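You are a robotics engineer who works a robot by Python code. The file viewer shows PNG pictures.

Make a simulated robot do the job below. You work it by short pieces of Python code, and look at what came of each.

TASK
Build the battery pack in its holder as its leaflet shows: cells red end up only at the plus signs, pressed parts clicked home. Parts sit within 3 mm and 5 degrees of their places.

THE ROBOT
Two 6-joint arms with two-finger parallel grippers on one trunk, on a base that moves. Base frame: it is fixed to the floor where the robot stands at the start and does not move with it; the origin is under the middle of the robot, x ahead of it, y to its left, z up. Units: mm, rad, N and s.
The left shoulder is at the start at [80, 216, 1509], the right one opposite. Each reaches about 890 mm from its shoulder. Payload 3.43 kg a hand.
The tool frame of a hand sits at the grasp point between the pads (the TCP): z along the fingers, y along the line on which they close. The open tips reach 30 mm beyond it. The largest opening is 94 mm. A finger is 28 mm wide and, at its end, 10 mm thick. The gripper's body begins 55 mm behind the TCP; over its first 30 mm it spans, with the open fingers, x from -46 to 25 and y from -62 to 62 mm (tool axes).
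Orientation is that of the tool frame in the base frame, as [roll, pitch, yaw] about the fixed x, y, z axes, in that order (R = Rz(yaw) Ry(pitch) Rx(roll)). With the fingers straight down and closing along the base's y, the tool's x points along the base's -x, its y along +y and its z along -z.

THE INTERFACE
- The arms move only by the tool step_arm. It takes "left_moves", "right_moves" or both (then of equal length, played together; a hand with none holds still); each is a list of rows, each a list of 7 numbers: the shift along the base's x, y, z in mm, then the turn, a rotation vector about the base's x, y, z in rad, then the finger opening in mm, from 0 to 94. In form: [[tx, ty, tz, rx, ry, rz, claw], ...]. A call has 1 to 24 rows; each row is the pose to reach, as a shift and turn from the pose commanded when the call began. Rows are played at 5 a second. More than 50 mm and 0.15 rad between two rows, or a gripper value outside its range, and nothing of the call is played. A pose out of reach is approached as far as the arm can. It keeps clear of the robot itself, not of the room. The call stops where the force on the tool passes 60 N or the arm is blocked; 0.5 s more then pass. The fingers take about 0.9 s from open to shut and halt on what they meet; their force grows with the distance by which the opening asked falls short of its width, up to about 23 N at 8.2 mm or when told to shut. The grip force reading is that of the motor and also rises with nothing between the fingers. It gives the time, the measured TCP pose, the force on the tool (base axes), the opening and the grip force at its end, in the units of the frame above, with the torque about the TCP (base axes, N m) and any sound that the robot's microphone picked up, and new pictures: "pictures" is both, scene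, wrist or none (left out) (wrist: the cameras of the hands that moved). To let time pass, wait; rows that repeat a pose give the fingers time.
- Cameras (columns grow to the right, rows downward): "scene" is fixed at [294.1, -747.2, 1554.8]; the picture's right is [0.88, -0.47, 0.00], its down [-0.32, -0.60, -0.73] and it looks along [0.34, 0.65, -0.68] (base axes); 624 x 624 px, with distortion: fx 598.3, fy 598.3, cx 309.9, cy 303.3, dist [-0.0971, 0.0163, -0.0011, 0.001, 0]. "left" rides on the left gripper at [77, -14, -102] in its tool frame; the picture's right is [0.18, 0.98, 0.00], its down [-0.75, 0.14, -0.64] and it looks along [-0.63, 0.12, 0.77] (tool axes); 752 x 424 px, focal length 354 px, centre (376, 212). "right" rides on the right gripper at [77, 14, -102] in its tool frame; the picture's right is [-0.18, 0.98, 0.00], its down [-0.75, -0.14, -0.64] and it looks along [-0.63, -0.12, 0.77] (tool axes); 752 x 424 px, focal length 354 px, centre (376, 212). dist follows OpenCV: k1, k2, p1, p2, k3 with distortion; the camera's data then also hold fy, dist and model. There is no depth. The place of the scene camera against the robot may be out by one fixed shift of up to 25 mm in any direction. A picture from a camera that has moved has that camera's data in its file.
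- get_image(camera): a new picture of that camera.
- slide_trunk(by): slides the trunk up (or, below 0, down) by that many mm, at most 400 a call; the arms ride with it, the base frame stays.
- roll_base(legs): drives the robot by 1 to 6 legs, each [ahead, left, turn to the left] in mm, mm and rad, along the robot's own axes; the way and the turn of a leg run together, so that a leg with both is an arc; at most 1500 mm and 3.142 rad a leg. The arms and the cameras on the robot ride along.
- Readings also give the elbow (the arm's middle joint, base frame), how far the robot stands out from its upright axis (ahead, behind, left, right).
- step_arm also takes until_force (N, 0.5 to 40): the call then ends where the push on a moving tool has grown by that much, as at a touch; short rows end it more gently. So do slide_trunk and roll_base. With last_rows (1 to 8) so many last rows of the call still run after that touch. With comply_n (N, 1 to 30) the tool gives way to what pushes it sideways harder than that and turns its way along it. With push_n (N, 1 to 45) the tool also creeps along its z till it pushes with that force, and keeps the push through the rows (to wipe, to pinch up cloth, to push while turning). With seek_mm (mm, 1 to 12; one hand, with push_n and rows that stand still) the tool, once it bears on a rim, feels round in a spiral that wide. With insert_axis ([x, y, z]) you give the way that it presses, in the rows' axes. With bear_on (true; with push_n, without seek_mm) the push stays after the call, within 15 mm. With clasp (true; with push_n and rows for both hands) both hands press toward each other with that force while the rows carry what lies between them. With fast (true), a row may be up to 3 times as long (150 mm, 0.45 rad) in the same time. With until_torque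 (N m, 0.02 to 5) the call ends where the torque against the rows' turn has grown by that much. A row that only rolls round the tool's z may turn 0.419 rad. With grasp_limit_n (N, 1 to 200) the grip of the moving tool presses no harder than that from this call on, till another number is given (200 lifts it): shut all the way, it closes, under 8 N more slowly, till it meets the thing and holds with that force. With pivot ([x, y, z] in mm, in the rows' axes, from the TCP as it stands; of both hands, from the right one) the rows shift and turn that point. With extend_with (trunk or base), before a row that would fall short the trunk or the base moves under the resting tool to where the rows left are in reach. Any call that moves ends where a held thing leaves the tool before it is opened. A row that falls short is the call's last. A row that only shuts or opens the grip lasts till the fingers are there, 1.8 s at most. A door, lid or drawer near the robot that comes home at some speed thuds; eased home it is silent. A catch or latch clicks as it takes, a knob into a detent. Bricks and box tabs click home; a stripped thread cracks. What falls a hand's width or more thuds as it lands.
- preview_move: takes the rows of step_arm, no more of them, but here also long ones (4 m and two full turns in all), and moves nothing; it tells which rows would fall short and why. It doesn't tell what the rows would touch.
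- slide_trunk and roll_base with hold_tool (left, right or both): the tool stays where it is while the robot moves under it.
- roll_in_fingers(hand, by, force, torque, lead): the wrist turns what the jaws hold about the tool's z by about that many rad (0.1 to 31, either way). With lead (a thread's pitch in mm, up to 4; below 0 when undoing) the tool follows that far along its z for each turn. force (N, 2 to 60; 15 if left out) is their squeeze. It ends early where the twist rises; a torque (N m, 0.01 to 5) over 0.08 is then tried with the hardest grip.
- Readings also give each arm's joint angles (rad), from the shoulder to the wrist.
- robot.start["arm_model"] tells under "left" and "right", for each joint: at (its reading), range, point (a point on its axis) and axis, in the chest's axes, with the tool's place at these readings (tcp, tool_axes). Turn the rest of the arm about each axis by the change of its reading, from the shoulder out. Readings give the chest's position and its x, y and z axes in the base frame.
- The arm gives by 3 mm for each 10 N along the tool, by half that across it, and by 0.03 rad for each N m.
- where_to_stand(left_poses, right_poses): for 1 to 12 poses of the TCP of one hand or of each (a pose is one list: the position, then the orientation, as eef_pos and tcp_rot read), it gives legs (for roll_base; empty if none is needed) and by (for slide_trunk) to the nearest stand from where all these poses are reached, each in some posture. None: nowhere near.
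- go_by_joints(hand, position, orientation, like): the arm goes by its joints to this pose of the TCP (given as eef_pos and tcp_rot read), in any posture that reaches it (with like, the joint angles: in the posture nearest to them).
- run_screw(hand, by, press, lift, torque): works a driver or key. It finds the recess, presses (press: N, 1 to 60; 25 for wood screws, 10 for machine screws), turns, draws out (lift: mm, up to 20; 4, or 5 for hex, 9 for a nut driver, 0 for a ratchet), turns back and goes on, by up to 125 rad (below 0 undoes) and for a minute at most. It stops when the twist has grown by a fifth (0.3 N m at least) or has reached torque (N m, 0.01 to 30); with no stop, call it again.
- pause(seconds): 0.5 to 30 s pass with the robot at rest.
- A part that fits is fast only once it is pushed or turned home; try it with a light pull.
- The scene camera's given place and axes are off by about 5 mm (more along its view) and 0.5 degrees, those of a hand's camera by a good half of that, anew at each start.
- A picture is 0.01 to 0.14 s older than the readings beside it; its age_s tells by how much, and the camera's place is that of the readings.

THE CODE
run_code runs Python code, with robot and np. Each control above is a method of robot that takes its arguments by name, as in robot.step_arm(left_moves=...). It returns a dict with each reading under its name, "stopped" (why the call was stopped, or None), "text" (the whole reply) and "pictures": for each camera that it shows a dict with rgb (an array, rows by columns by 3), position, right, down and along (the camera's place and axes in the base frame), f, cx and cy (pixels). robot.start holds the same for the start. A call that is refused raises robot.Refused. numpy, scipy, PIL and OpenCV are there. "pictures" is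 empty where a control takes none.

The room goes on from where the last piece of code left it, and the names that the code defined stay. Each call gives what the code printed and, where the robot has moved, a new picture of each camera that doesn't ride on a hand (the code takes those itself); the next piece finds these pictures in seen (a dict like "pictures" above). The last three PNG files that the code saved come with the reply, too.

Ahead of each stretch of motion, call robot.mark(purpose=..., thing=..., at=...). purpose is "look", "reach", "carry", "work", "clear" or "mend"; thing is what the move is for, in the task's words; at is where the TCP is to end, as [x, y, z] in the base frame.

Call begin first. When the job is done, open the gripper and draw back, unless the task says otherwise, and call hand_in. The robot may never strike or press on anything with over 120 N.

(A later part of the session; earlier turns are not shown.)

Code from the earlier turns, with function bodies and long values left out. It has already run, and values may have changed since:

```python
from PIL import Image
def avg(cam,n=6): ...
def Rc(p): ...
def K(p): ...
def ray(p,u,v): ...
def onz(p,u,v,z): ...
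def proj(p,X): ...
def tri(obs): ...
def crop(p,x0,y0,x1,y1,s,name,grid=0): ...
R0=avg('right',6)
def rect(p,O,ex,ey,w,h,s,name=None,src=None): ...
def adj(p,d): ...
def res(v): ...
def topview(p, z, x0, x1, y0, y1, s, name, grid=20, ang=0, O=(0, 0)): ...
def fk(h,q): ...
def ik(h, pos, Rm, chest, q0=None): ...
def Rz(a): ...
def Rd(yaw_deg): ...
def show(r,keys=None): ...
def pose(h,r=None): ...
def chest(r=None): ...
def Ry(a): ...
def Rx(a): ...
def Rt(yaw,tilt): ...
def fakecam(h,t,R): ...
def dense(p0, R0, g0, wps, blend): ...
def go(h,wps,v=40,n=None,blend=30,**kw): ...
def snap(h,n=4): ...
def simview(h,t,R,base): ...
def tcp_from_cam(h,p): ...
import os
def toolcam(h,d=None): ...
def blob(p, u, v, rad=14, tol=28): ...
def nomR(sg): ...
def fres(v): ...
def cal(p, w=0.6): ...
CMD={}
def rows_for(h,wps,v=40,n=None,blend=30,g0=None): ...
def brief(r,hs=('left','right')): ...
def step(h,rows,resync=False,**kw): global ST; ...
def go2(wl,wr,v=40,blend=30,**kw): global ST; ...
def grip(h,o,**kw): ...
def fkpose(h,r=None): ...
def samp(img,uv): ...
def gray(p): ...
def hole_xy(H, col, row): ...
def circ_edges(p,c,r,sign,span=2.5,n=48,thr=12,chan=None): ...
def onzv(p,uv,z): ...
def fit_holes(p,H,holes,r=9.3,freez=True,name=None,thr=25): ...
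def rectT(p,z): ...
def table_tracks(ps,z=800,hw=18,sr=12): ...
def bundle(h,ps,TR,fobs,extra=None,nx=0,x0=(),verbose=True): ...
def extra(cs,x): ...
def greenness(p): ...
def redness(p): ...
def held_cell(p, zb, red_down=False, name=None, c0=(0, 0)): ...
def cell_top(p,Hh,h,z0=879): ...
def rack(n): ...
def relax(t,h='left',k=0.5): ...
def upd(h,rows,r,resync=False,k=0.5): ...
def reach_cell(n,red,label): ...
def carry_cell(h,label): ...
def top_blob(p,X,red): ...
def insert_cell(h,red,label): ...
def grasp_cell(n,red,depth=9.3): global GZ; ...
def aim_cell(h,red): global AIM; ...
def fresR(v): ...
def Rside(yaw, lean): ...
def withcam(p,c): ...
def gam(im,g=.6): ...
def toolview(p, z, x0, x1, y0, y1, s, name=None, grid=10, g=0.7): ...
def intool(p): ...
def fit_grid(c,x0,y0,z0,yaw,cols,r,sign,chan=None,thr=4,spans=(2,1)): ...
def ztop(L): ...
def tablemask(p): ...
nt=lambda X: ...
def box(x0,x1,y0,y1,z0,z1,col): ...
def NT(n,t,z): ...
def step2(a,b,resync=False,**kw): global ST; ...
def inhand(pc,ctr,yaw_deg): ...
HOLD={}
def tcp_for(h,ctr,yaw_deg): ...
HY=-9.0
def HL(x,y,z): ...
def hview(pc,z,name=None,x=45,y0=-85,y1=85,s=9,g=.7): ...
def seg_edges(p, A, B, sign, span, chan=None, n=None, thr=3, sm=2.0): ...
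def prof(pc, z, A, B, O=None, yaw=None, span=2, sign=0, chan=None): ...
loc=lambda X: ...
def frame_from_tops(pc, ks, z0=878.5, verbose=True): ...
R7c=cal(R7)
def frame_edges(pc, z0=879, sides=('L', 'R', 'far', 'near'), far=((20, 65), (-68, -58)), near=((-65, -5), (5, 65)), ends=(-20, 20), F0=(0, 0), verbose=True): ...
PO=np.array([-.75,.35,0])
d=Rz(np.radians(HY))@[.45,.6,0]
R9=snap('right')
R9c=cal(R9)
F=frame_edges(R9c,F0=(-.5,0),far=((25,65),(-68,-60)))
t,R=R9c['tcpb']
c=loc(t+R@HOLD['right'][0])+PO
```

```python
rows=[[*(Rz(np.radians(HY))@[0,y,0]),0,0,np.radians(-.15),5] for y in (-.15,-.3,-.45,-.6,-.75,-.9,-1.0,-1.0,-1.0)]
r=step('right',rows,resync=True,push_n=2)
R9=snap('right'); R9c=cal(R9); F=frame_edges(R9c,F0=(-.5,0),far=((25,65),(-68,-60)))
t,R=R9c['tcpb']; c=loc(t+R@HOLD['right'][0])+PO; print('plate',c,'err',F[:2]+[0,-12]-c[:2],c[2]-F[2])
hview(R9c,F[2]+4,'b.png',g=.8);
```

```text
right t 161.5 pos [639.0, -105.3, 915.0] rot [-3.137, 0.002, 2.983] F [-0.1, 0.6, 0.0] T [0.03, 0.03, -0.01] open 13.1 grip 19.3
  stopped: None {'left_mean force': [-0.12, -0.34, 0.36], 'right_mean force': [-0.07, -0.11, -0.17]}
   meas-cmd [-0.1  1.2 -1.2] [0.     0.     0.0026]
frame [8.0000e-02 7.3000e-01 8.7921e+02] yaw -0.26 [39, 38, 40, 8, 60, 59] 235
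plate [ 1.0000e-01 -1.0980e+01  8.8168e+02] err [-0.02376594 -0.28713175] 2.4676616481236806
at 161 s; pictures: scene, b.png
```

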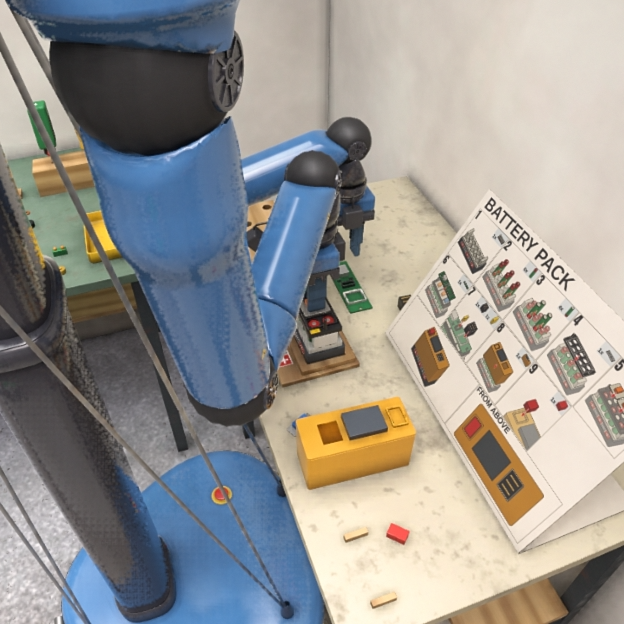

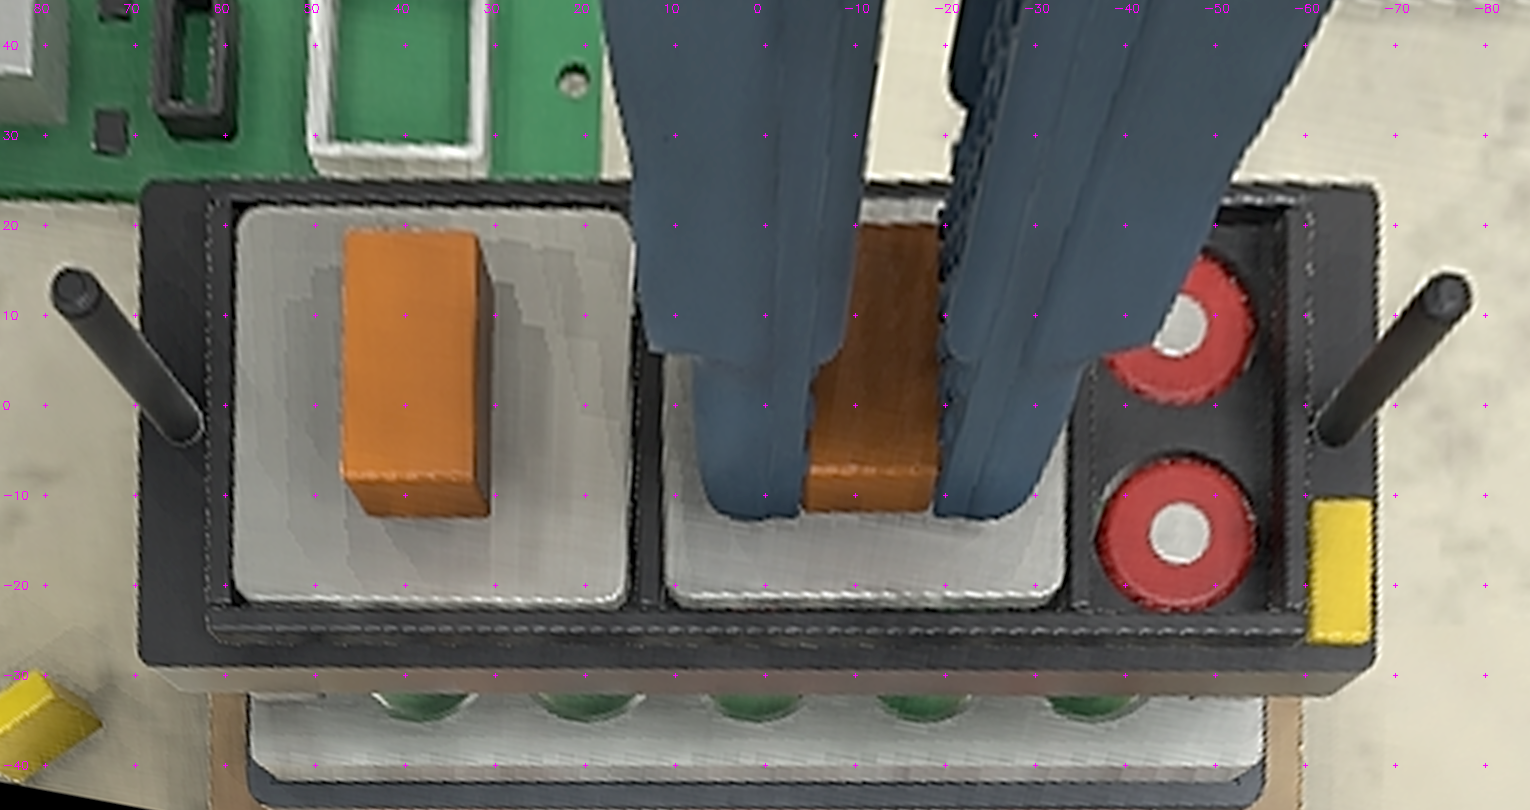

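```python
r=step('right',[[0,-.1,z,0,0,0,5] for z in (-1.5,-2.8,-3.8)],until_force=4)
R9=snap('right'); R9c=cal(R9); F=frame_edges(R9c,F0=(0,.5),far=((25,65),(-68,-60)))
t,R=R9c['tcpb']; c=loc(t+R@HOLD['right'][0])+PO; print('plate',c,'err',F[:2]+[0,-12]-c[:2],c[2]-F[2])
if c[2]-F[2]<1.5:
    robot.mark(purpose='clear',thing='near orange plate',at=CMD['right'][0].tolist())
    step('right',[[0,0,.8,0,0,0,24]]*2)
R10=snap('right'); R10c=cal(R10); hview(R10c,F[2]+3,'b.png',g=.8)
a=topview(cal(R0),803,500,580,-305,-215,8,None,10); b=topview(R7c,803,500,580,-305,-215,8,None,10)
Image.fromarray(np.hstack([a,b])).save('a.png')
```

```text
right t 162.5 pos [638.8, -104.8, 912.0] rot [-3.137, 0.002, 2.982] F [-1.3, -1.0, 1.6] T [0.02, -0.04, 0.01] open 13.1 grip 19.6
  stopped: None {'heard': 'snap'}
   meas-cmd [-0.2  0.6  0.8] [-0.    -0.    -0.001]
frame [-5.8000e-01  1.6300e+00  8.7844e+02] yaw -0.24 [36, 37, 40, 8, 60, 59] 234
plate [-4.5000e-01 -1.0200e+01  8.7868e+02] err [-0.1270035  -0.16721896] 0.24042738099126382
right t 163.4 pos [638.9, -104.8, 911.9] rot [-3.137, 0.002, 2.983] F [-0.3, -0.9, 1.5] T [0.0, 0.01, 0.01] open 23.8 grip 0.1
   meas-cmd [ 0.   0.3 -0.5] [-0.     -0.      0.0005]
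at 163 s; pictures: scene, b.png, a.png
```

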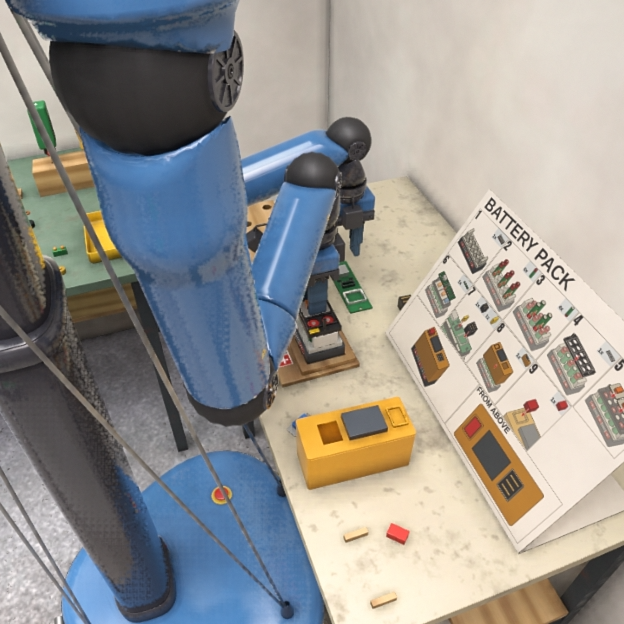

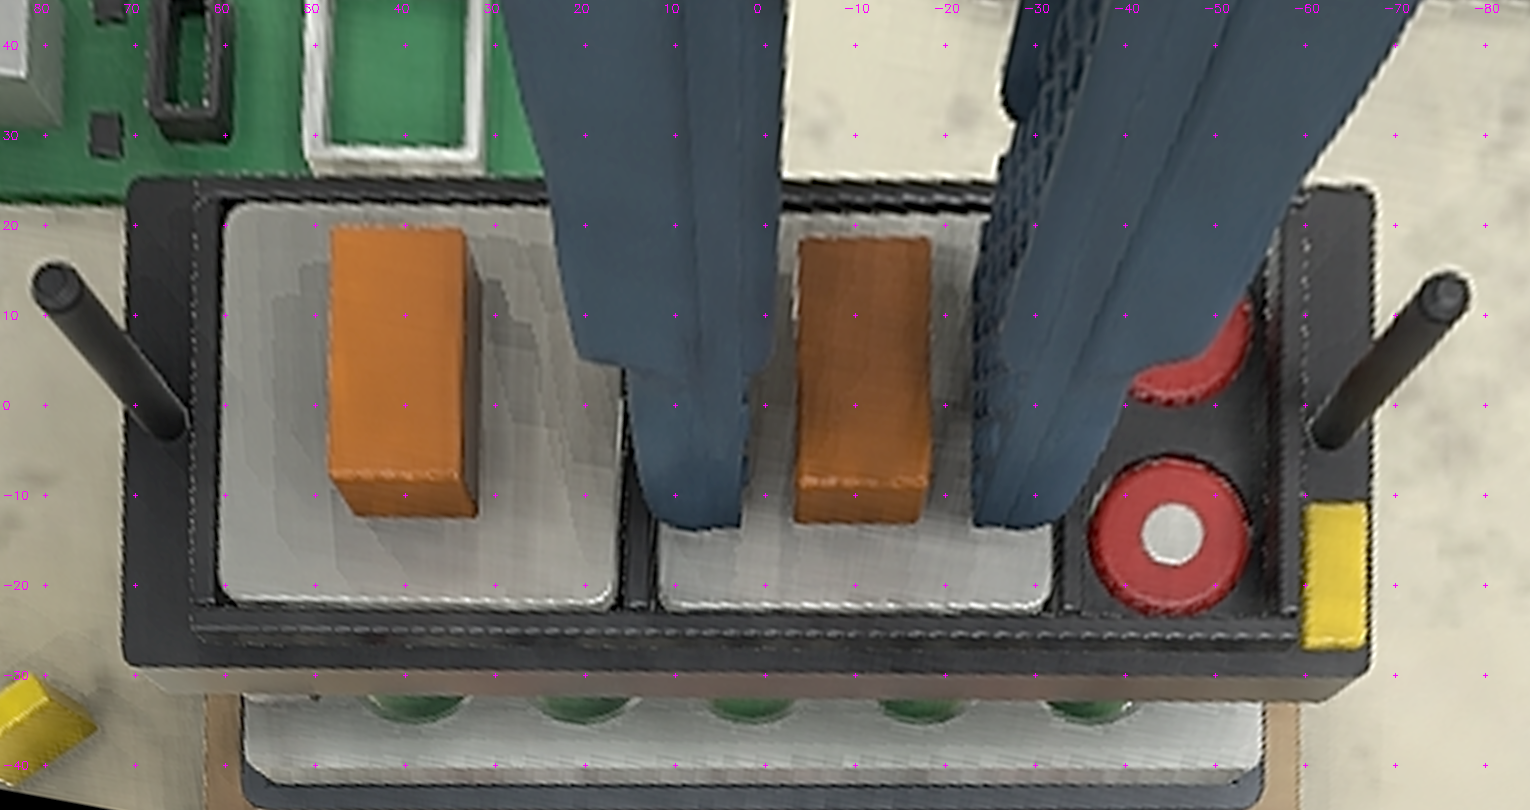

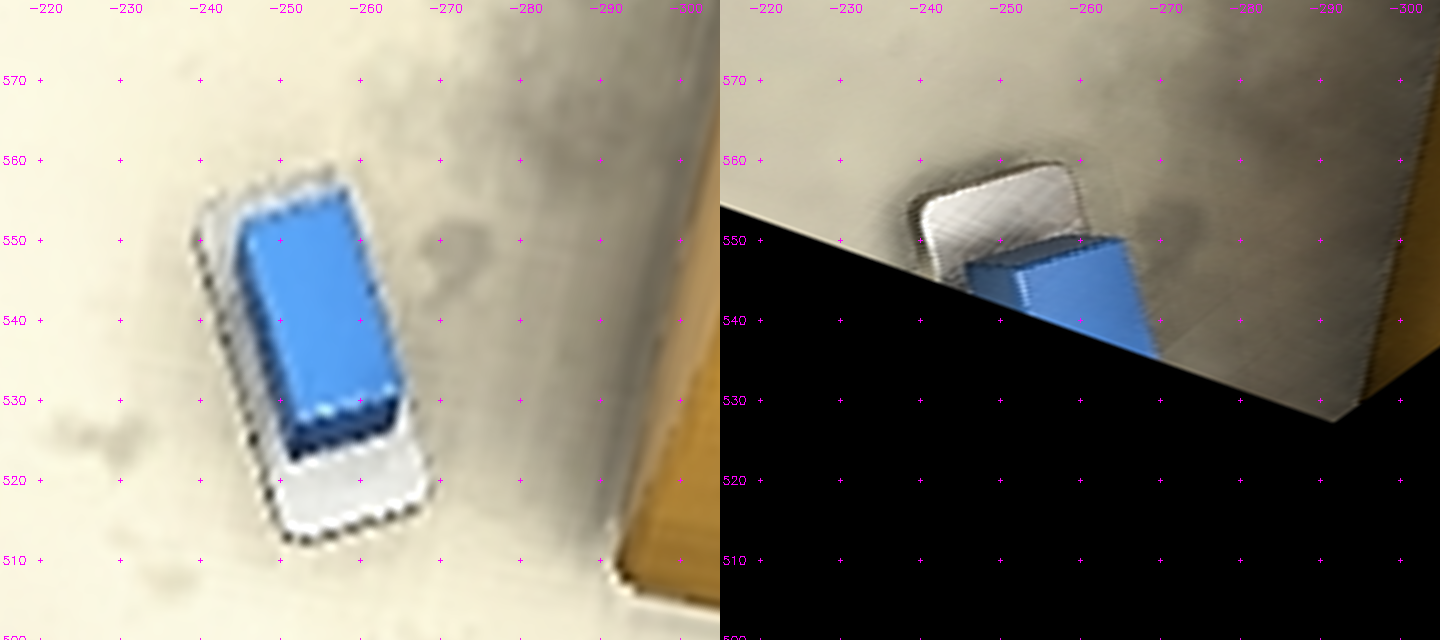

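```python
robot.mark(purpose='work',thing='near orange plate',at=(CMD['right'][0]+[0,0,1]).tolist())
r=step('right',[[0,0,0,0,0,0,5]]*3+[[0,0,z,0,0,0,5] for z in (1,2,2,2,2)],resync=True)
R11=snap('right'); R11c=cal(R11); F=frame_edges(R11c,F0=(0,.5),far=((25,65),(-68,-60)))
t,R=R11c['tcpb']; c=loc(t+R@HOLD['right'][0])+PO; print('plate',c,c[2]-F[2])
a=crop(R9,230,0,610,220,4,'t.png'); b=crop(R11,230,0,610,220,4,'t.png'); os.remove('t.png')
Image.fromarray(a).save('a.png'); Image.fromarray(b).save('b.png')
```

```text
right t 165.6 pos [639.9, -107.9, 914.5] rot [-3.136, 0.002, 2.983] F [0.2, 0.0, -0.8] T [0.0, -0.02, 0.0] open 13.0 grip 17.0
  stopped: None {'left_mean force': [-0.01, -0.03, -0.3], 'right_mean force': [-0.15, -0.07, -1.09]}
   meas-cmd [ 1.  -3.   0.4] [-0.001   0.0002  0.0002]
frame [4.100e-01 1.900e-01 8.801e+02] yaw -0.1 [39, 34, 40, 7, 59, 60] 234
plate [ 6.3000e-01 -1.1760e+01  8.8089e+02] 0.7850410228647888
at 166 s; pictures: scene, a.png, b.png
```

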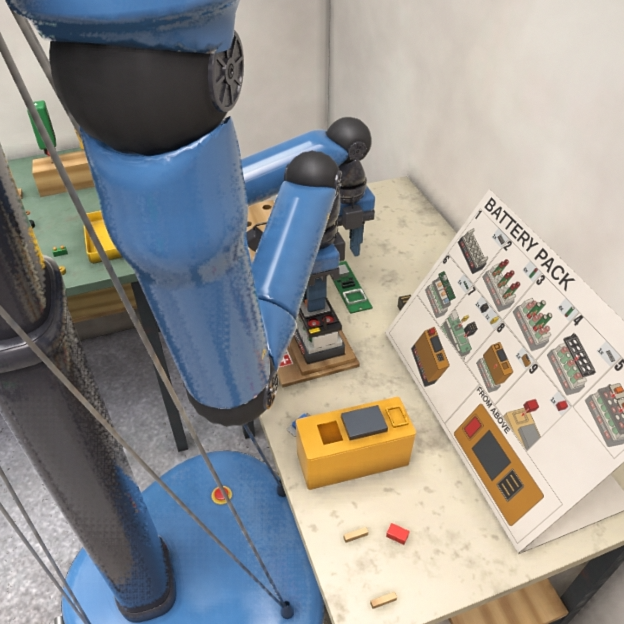

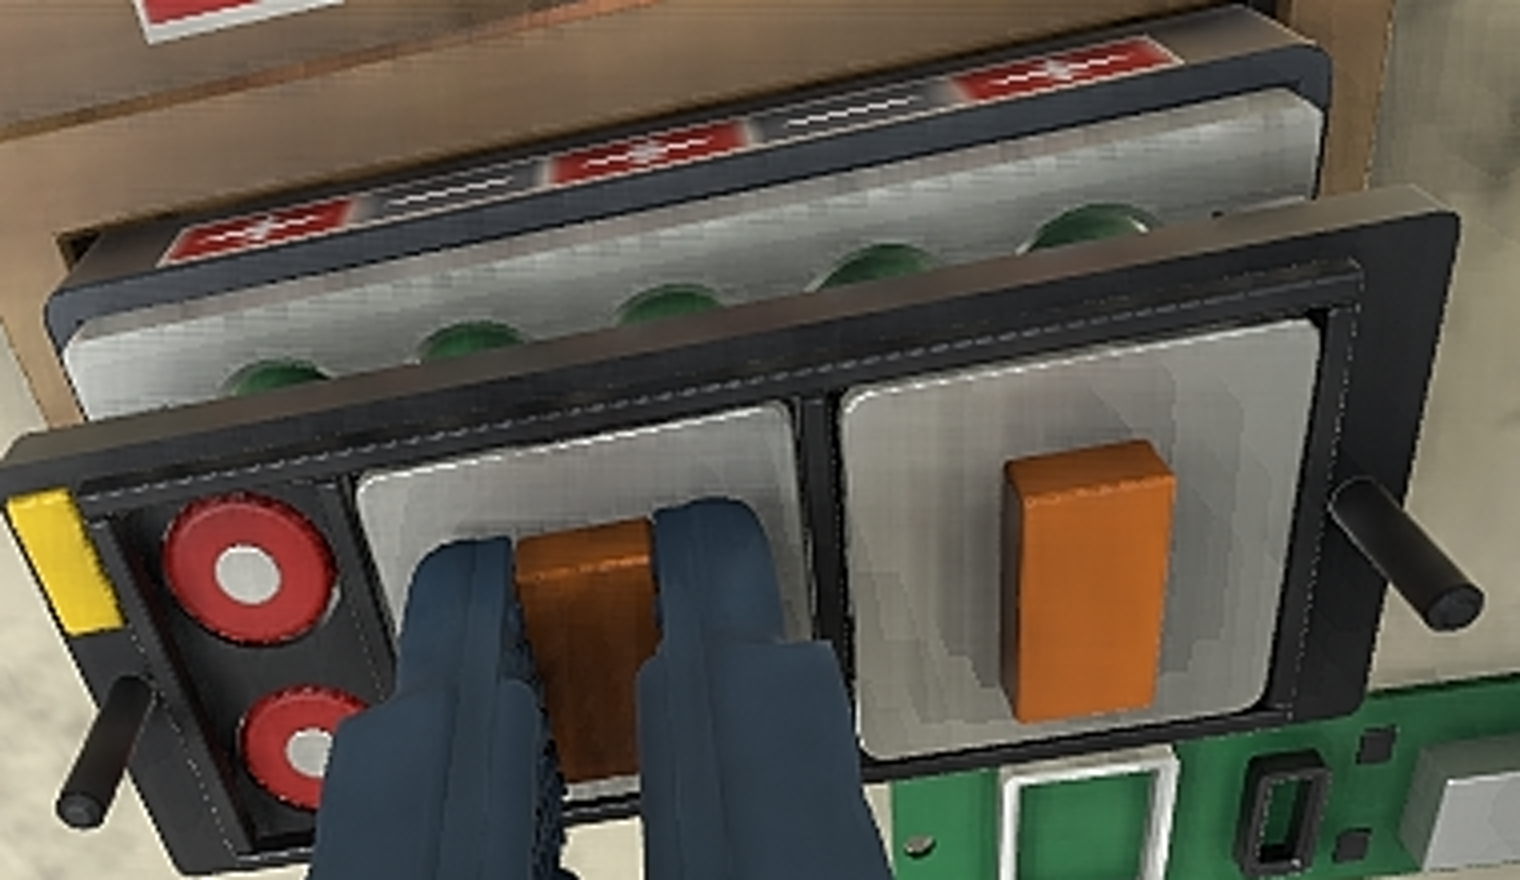

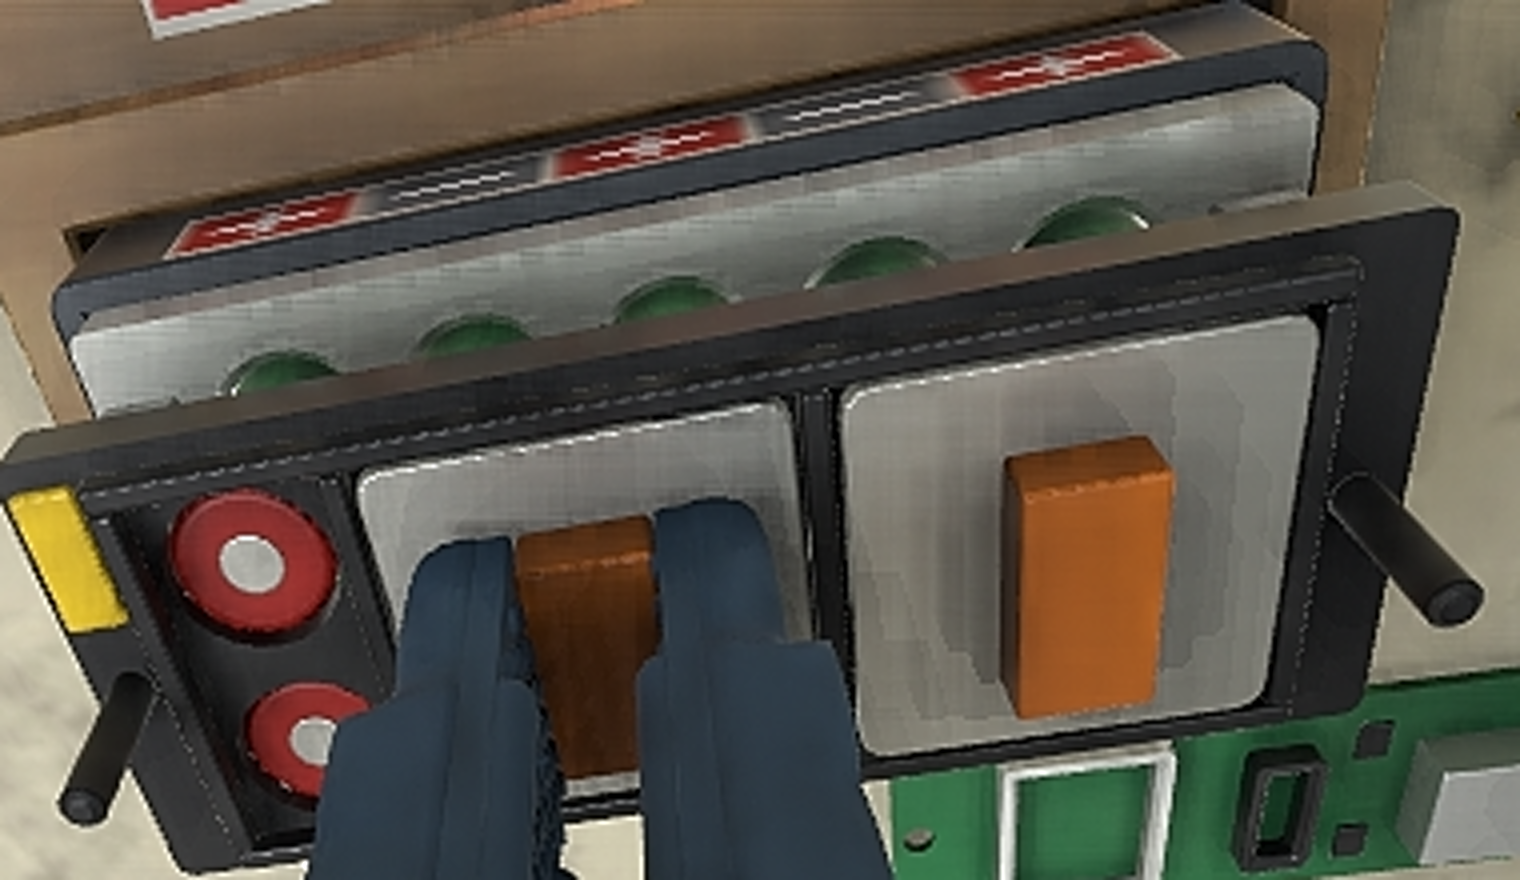

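```python
robot.mark(purpose='work',thing='top frame',at=(CMD['right'][0]+[0,0,-2]).tolist())
r=step('right',[[0,0,z,0,0,0,5] for z in (4,9,11)])
R12=snap('right'); R12c=cal(R12); F=frame_edges(R12c,z0=891,F0=(0,.5),far=((25,65),(-68,-60)))
crop(R12,230,0,610,220,4,'a.png'); 
hview(R12c,878.7,'b.png',g=.8);
# holder's own edges as a reference, now and with the frame seated
for p in (R9c,R11c,R12c): print(prof(p,845.5,(-28.5,-55),(-28.5,-5)),prof(p,845.5,(-28.5,5),(-28.5,55)),prof(p,845.5,(-26,71),(-20,71)),prof(p,845.5,(-26,-71),(-20,-71)))
```

```text
right t 166.5 pos [638.1, -106.9, 926.8] rot [-3.137, 0.002, 2.983] F [0.3, -0.5, -0.9] T [-0.02, 0.02, 0.0] open 13.0 grip 17.0
   meas-cmd [-1.8  1.   1.3] [ 0.001  -0.0002  0.    ]
frame [-9.000e-01  2.700e-01  8.917e+02] yaw -0.13 [40, 36, 38, 8, 60, 60] 234
(array([-29.5, -30. ]), 0.18, 50) (array([-29.5,  30. ]), 0.04, 50) (array([-20. ,  72.8]), 0.0, 1) (array([-23. , -71.1]), 0.0, 6)
(array([-28.5, -30. ]), 0.05, 50) (array([-28.5,  30. ]), 0.41, 50) (array([-23. ,  71.8]), 0.05, 6) (array([-23. , -72.4]), 0.0, 6)
(array([-29.1, -30. ]), 0.48, 50) (array([-29.,  30.]), 0.61, 50) (array([-21.8,  72.8]), 0.0, 4) (array([-23., -72.]), 0.04, 6)
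at 166 s; pictures: scene, a.png, b.png
```

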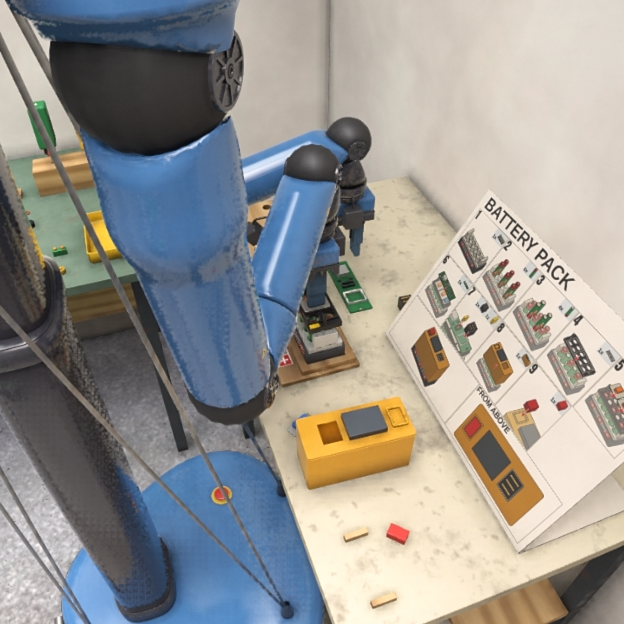

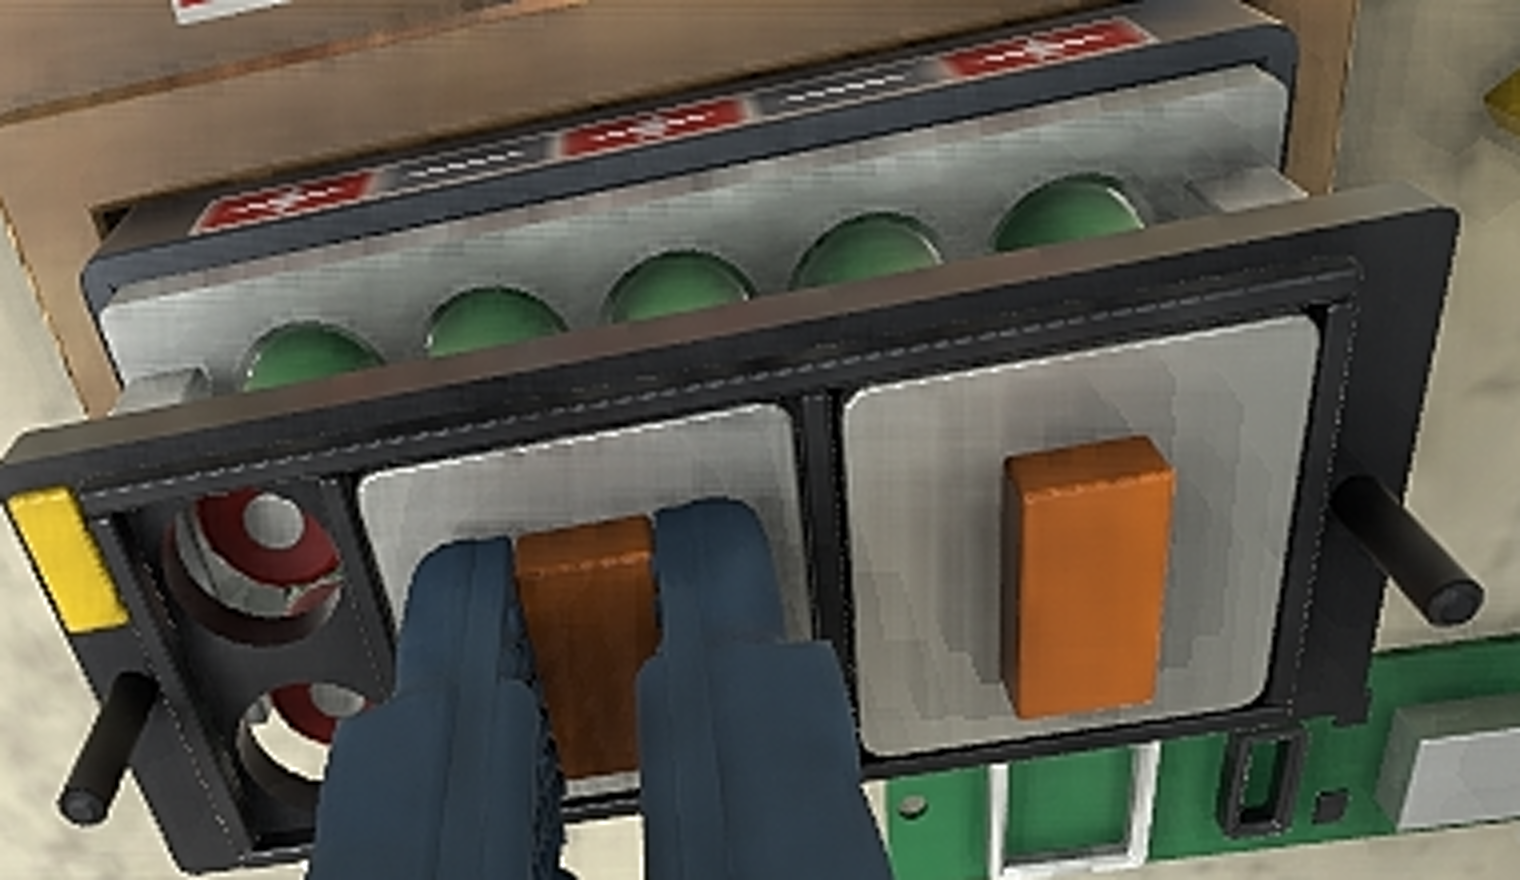

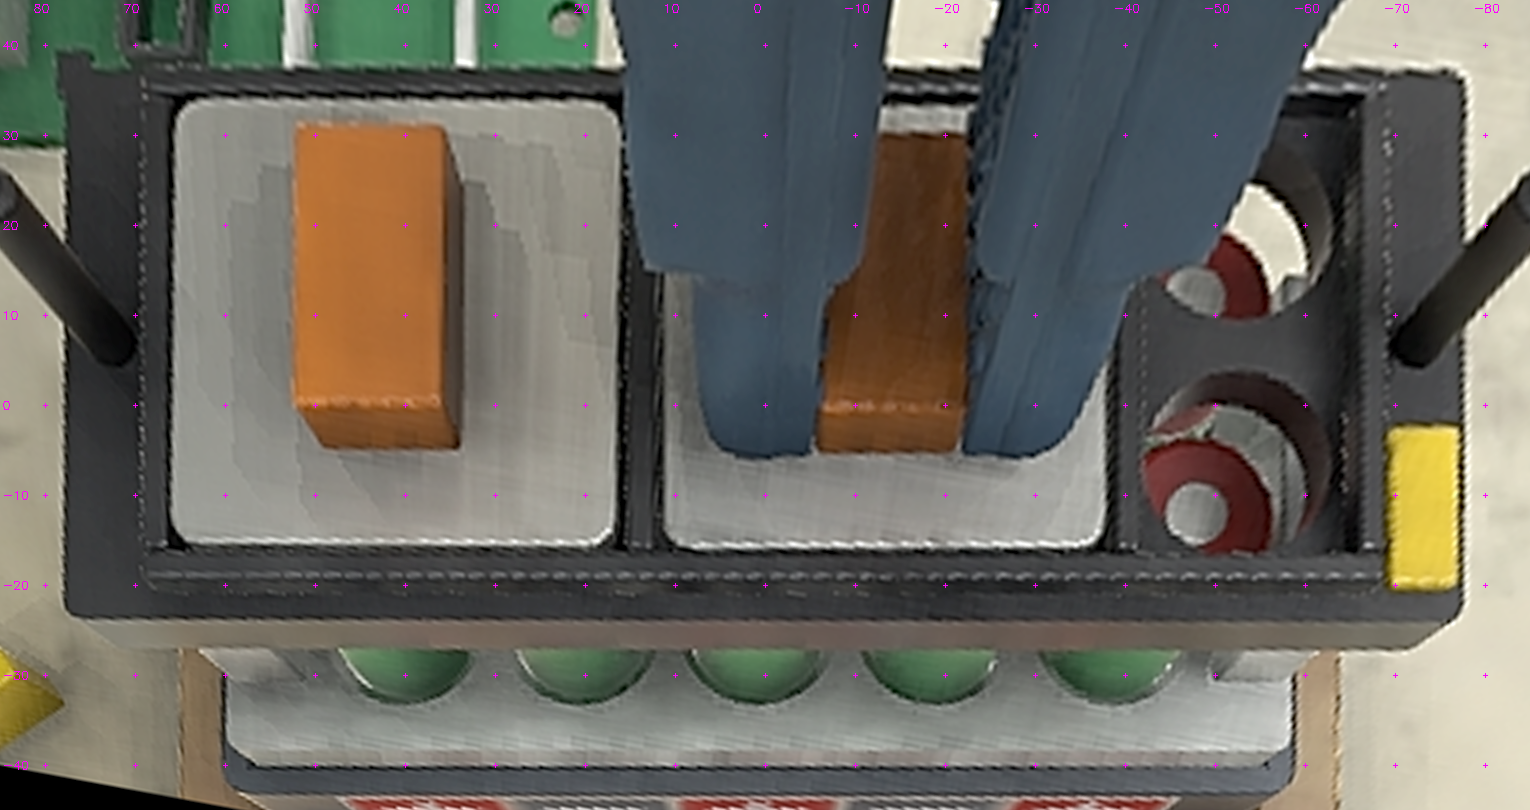

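```python
d=Rz(np.radians(HY))@[.9,-.1,0]
r=step('right',[[d[0],d[1],z,0,0,0,5] for z in (-2,-5,-8,-11,-13,-15,-17,-19)],until_force=15)
R13=snap('right'); R13c=cal(R13); F=frame_edges(R13c,z0=879,F0=(0,.5),far=((25,65),(-68,-60)))
hview(R13c,F[2]+3,'b.png',g=.8);
```

```text
right t 168.8 pos [638.8, -106.7, 913.7] rot [-3.137, 0.002, 2.983] F [0.0, 0.4, 1.9] T [0.05, -0.02, 0.0] open 13.0 grip 16.5
  stopped: stopped in row 8 (right hand): the force on the tool changed by as much as was asked; the commanded pose now lies on the row's line, as far along as the tool got {'stopped in row 8 (right hand)': "the force on the tool changed by as much as was asked; the commanded pose now lies on the row's line, as far along as the tool got"}
   meas-cmd [-1.1  0.9  6.6] [ 0.0005 -0.0001  0.    ]
frame [-2.8000e-01  6.0000e-02  8.7884e+02] yaw -0.08 [36, 36, 40, 8, 60, 59] 234
at 169 s; pictures: scene, b.png
```

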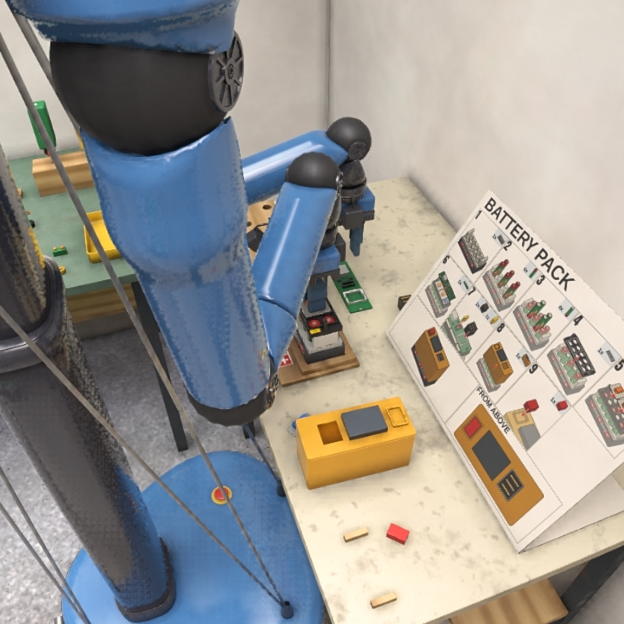

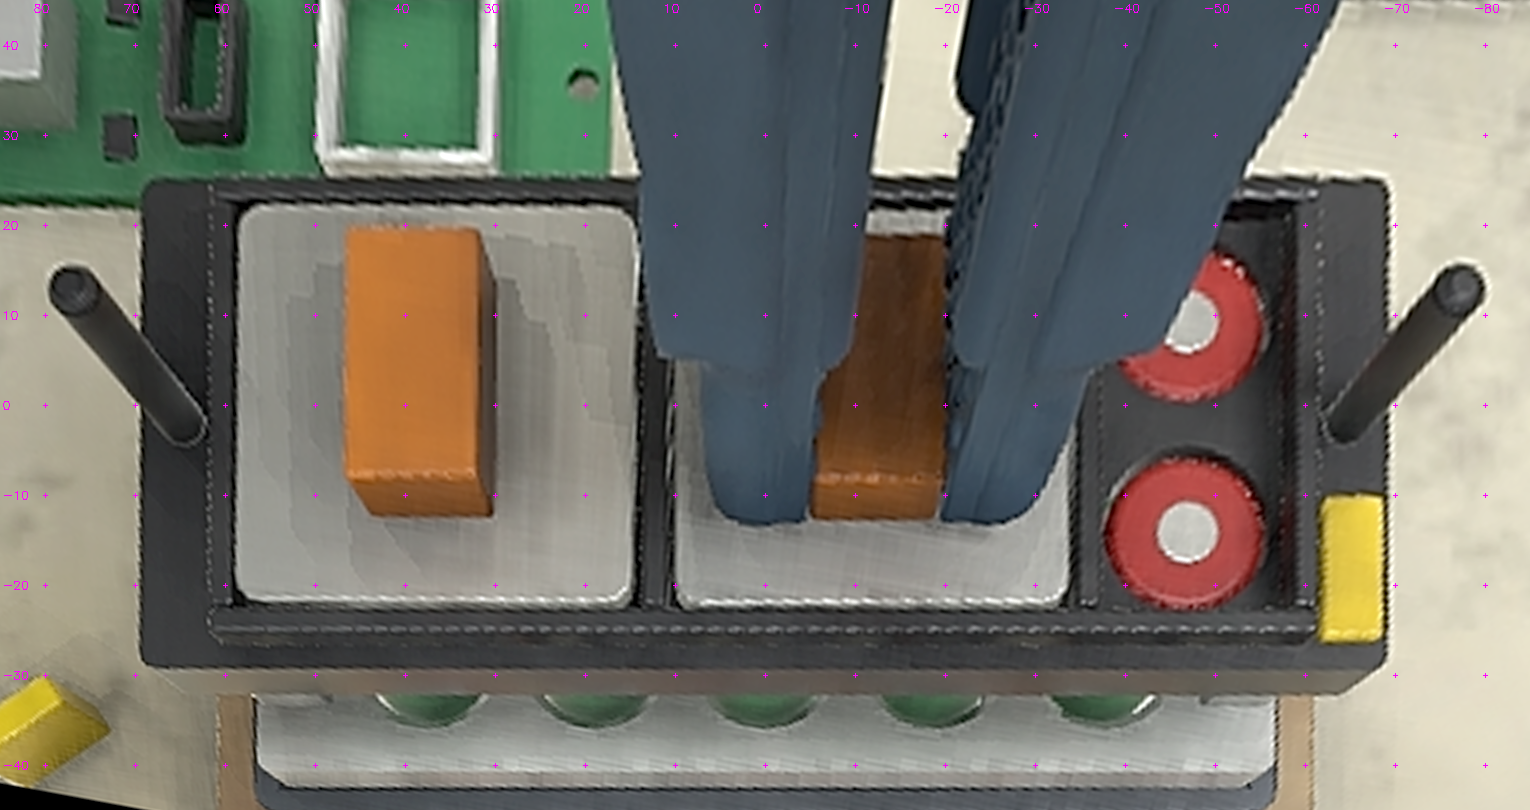

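```python
robot.mark(purpose='clear',thing='near orange plate',at=(CMD['right'][0]+[0,0,15]).tolist())
step('right',[[0,0,.5,0,0,0,22]]*2)
p=CMD['right'][0]; tg=HL(0,36,928)
robot.mark(purpose='work',thing='far orange plate',at=[tg[0],tg[1],920])
go('right',[((p[0],p[1],930),None,22),((tg[0],tg[1],929),None,3),((tg[0],tg[1],926),None,3)],v=16,blend=[6,2])
R14=snap('right'); crop(R14,230,0,610,220,4,'a.png')
r=step('right',[[0,0,z,0,0,0,3] for z in (-3,-5,-7,-9,-11)],until_force=12)
R15=snap('right'); crop(R15,230,0,610,220,4,'b.png');
```

```text
right t 169.6 pos [640.6, -106.6, 913.3] rot [-3.137, 0.002, 2.983] F [-0.3, -0.3, 0.0] T [-0.01, 0.0, 0.0] open 22.4 grip 0.1
   meas-cmd [ 1.8  0.1 -0.9] [-0.  0.  0.]
right t 170.8 pos [642.5, -81.7, 930.4] rot [-3.139, 0.006, 2.983] F [0.7, 0.3, 0.3] T [0.0, -0.03, 0.0] open 8.3 grip 0.0
  stopped: None {'right hand out of reach, approached as far as the arm can': "row 4 (row 4: the arm would meet the robot's body; short by 11.0 mm and 0.0 rad)"}
   meas-cmd [ -3.6 -22.3   4.4] [ 0.0013 -0.0043  0.    ]
right t 172.1 pos [642.8, -81.5, 917.9] rot [-3.139, 0.006, 2.983] F [-0.1, -0.4, -0.5] T [0.01, 0.0, 0.02] open 2.3 grip 0.1
   meas-cmd [ -1.5 -10.9   0.7] [ 0.0007 -0.0021  0.    ]
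at 172 s; pictures: scene, a.png, b.png
```

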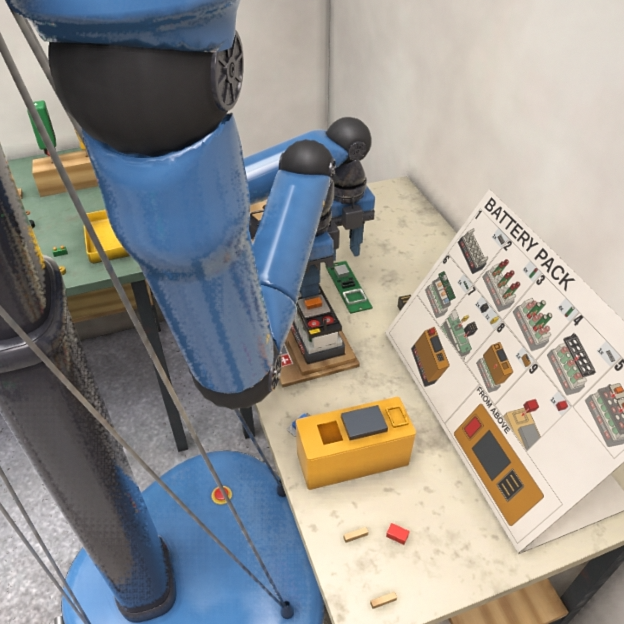

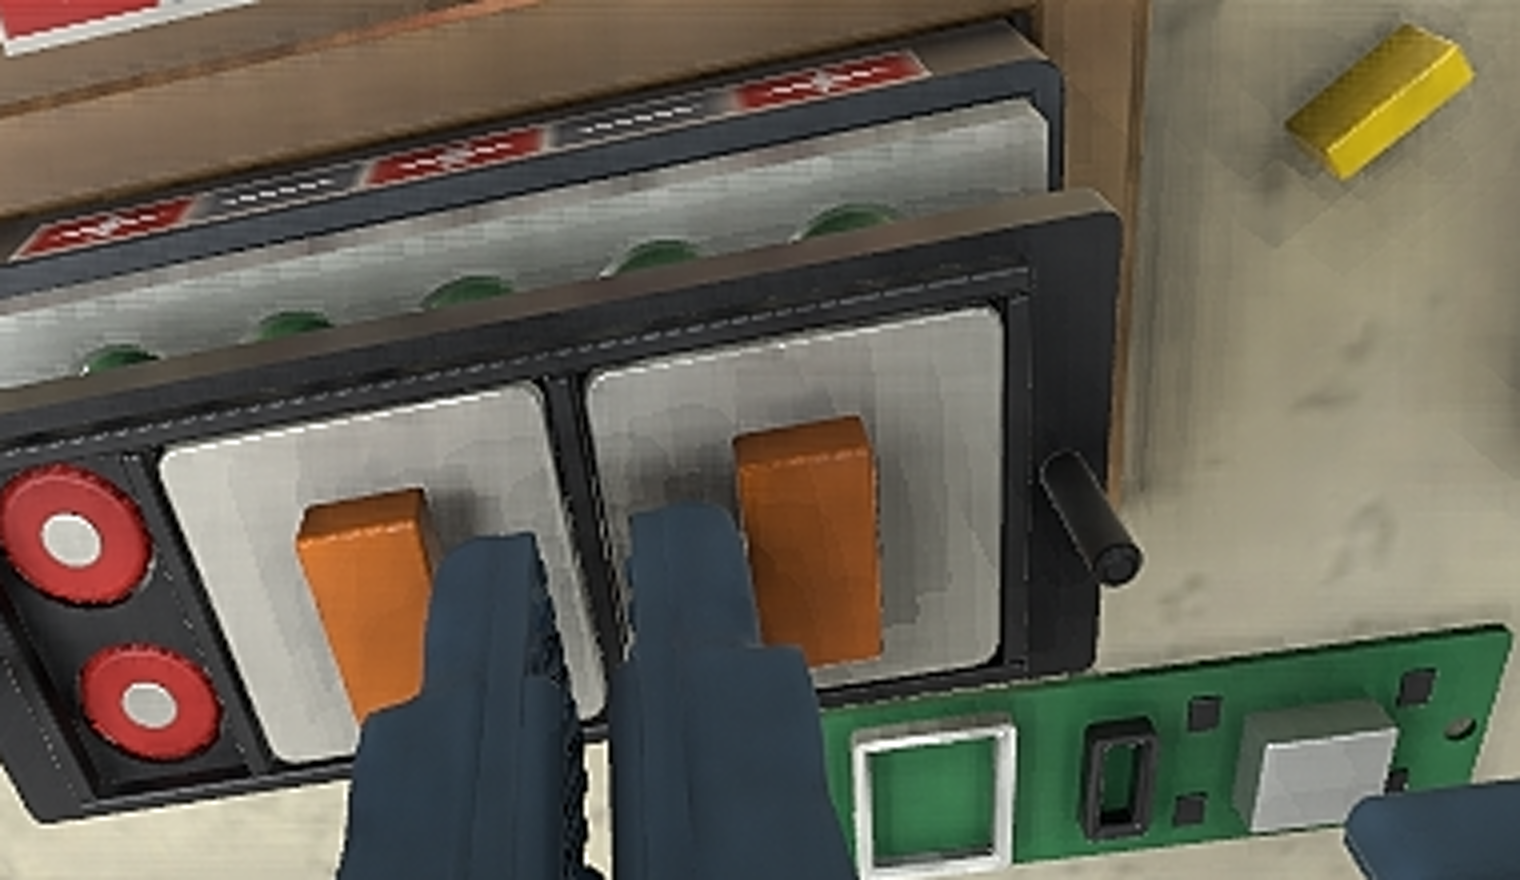

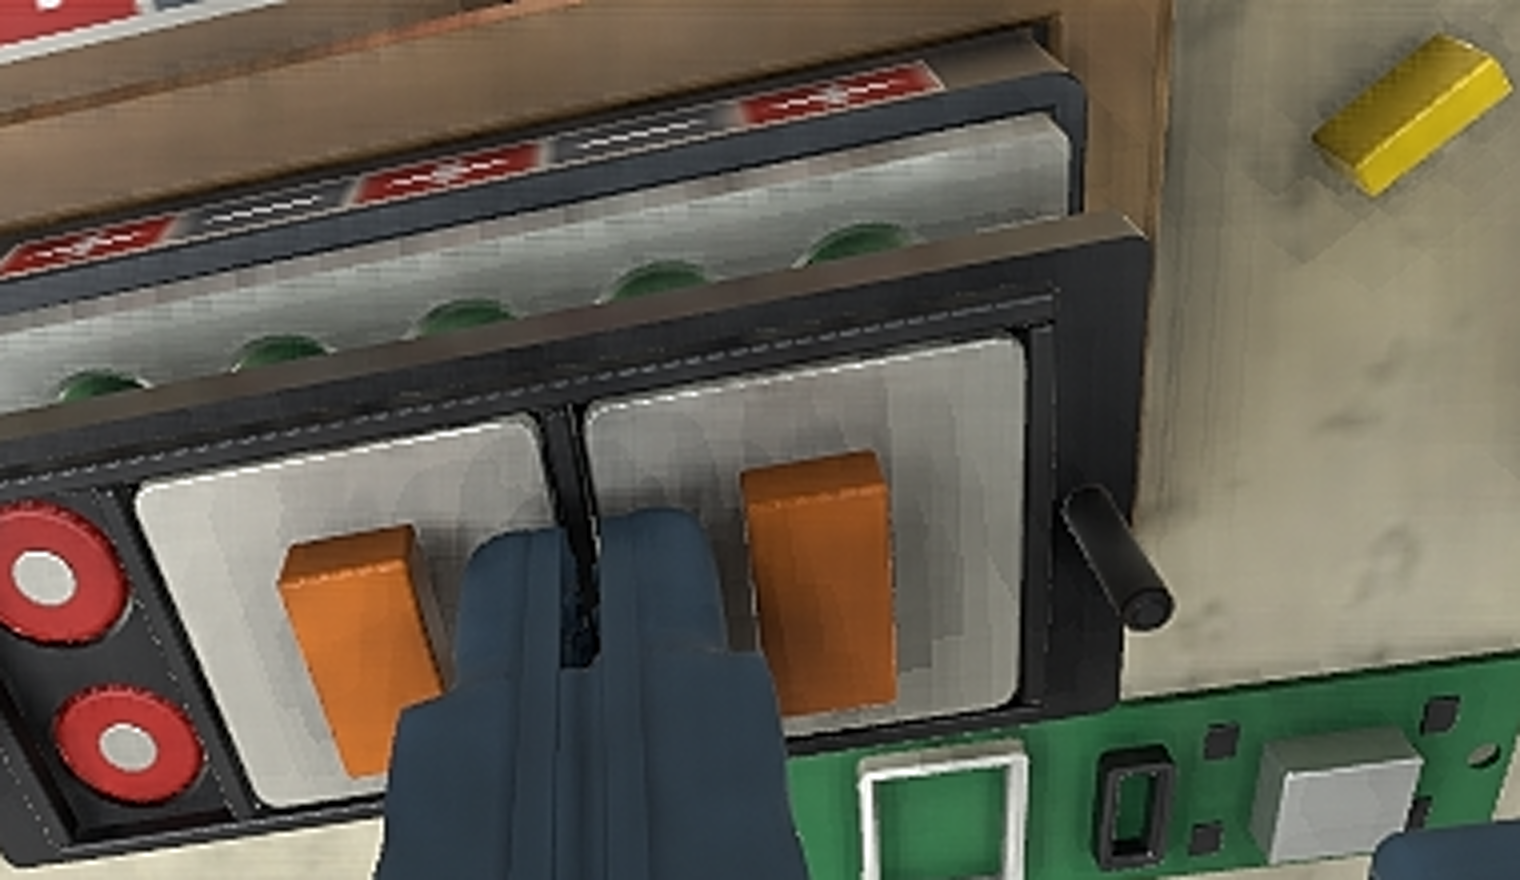

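```python
CMD['right']=pose('right'); pr=CMD['right'][0]; pl=CMD['left'][0]; PB=np.array([536.3,-254.8,0]); tg=HL(0,36,926)
b=rows_for('right',[(pr+[0,0,20],None,6),((570,-225,925),Rd(8),26),(PB+[0,0,885],Rd(15.5),26),(PB+[0,0,853],None,26)],v=36,blend=[10,25,15])
a=rows_for('left',[((755,8,936),None,15),(tg+[0,0,12],Rd(-99),3),(tg,None,3)],n=len(b)-2,blend=[20,8]); a=np.vstack([[[0,0,0,0,0,0,36]]*2,a])
print(robot.preview_move(left_moves=a.tolist(),right_moves=b.tolist())['text'])
```

```text
every row is in reach
at 172 s; pictures: scene
```

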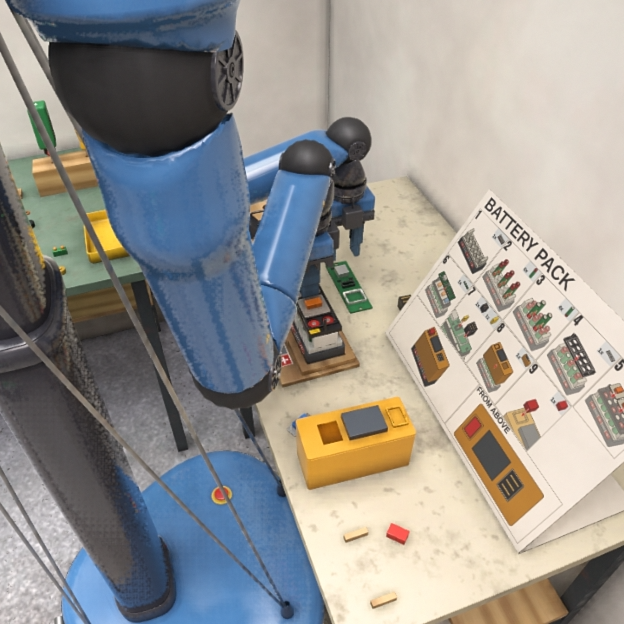

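```python
b=rows_for('right',[(pr+[0,0,23],None,6),((570,-225,939),Rd(8),26),(PB+[0,0,890],Rd(15.5),26),(PB+[0,0,853],None,26)],v=36,blend=[10,25,15])
a=rows_for('left',[((755,8,939),None,15),(tg+[0,0,14],Rd(-99),3),(tg,None,3)],n=len(b)-2,blend=[20,8]); a=np.vstack([[[0,0,0,0,0,0,36]]*2,a])
robot.mark(purpose='reach',thing='far orange plate, to press it (right hand: blue plate)',at=[tg[0],tg[1],920])
step2(a,b)
L28=snap('left'); L28c=cal(L28); R16=snap('right'); R16c=cal(R16)
crop(L28,230,0,610,280,3,'a.png'); topview(R16c,803,-35,35,-35,35,11,'b.png',10,np.radians(15.5),PB[:2]); print(R16c['tcpb'][0],loc(L28c['tcpb'][0]))
```

```text
left t 174.7 pos [646.6, -57.1, 922.5] rot [-3.141, -0.004, 1.414] F [0.0, 0.1, 0.0] T [0.01, -0.01, 0.01] open 4.3 grip 0.1
right t 174.7 pos [535.6, -256.1, 851.0] rot [-3.139, 0.0, -2.874] F [0.4, -0.1, -0.2] T [0.03, -0.05, 0.01] open 26.0 grip 0.1
   meas-cmd [ 0.5  2.3 -3.5] [ 0.004  -0.      0.0003]
   meas-cmd [-0.7 -1.3 -2. ] [-0.0025 -0.0007 -0.0029]
[ 535.21020363 -255.61011093  851.60938677] [-2.5000e-01  3.8280e+01  9.2321e+02]
at 175 s; pictures: scene, a.png, b.png
```

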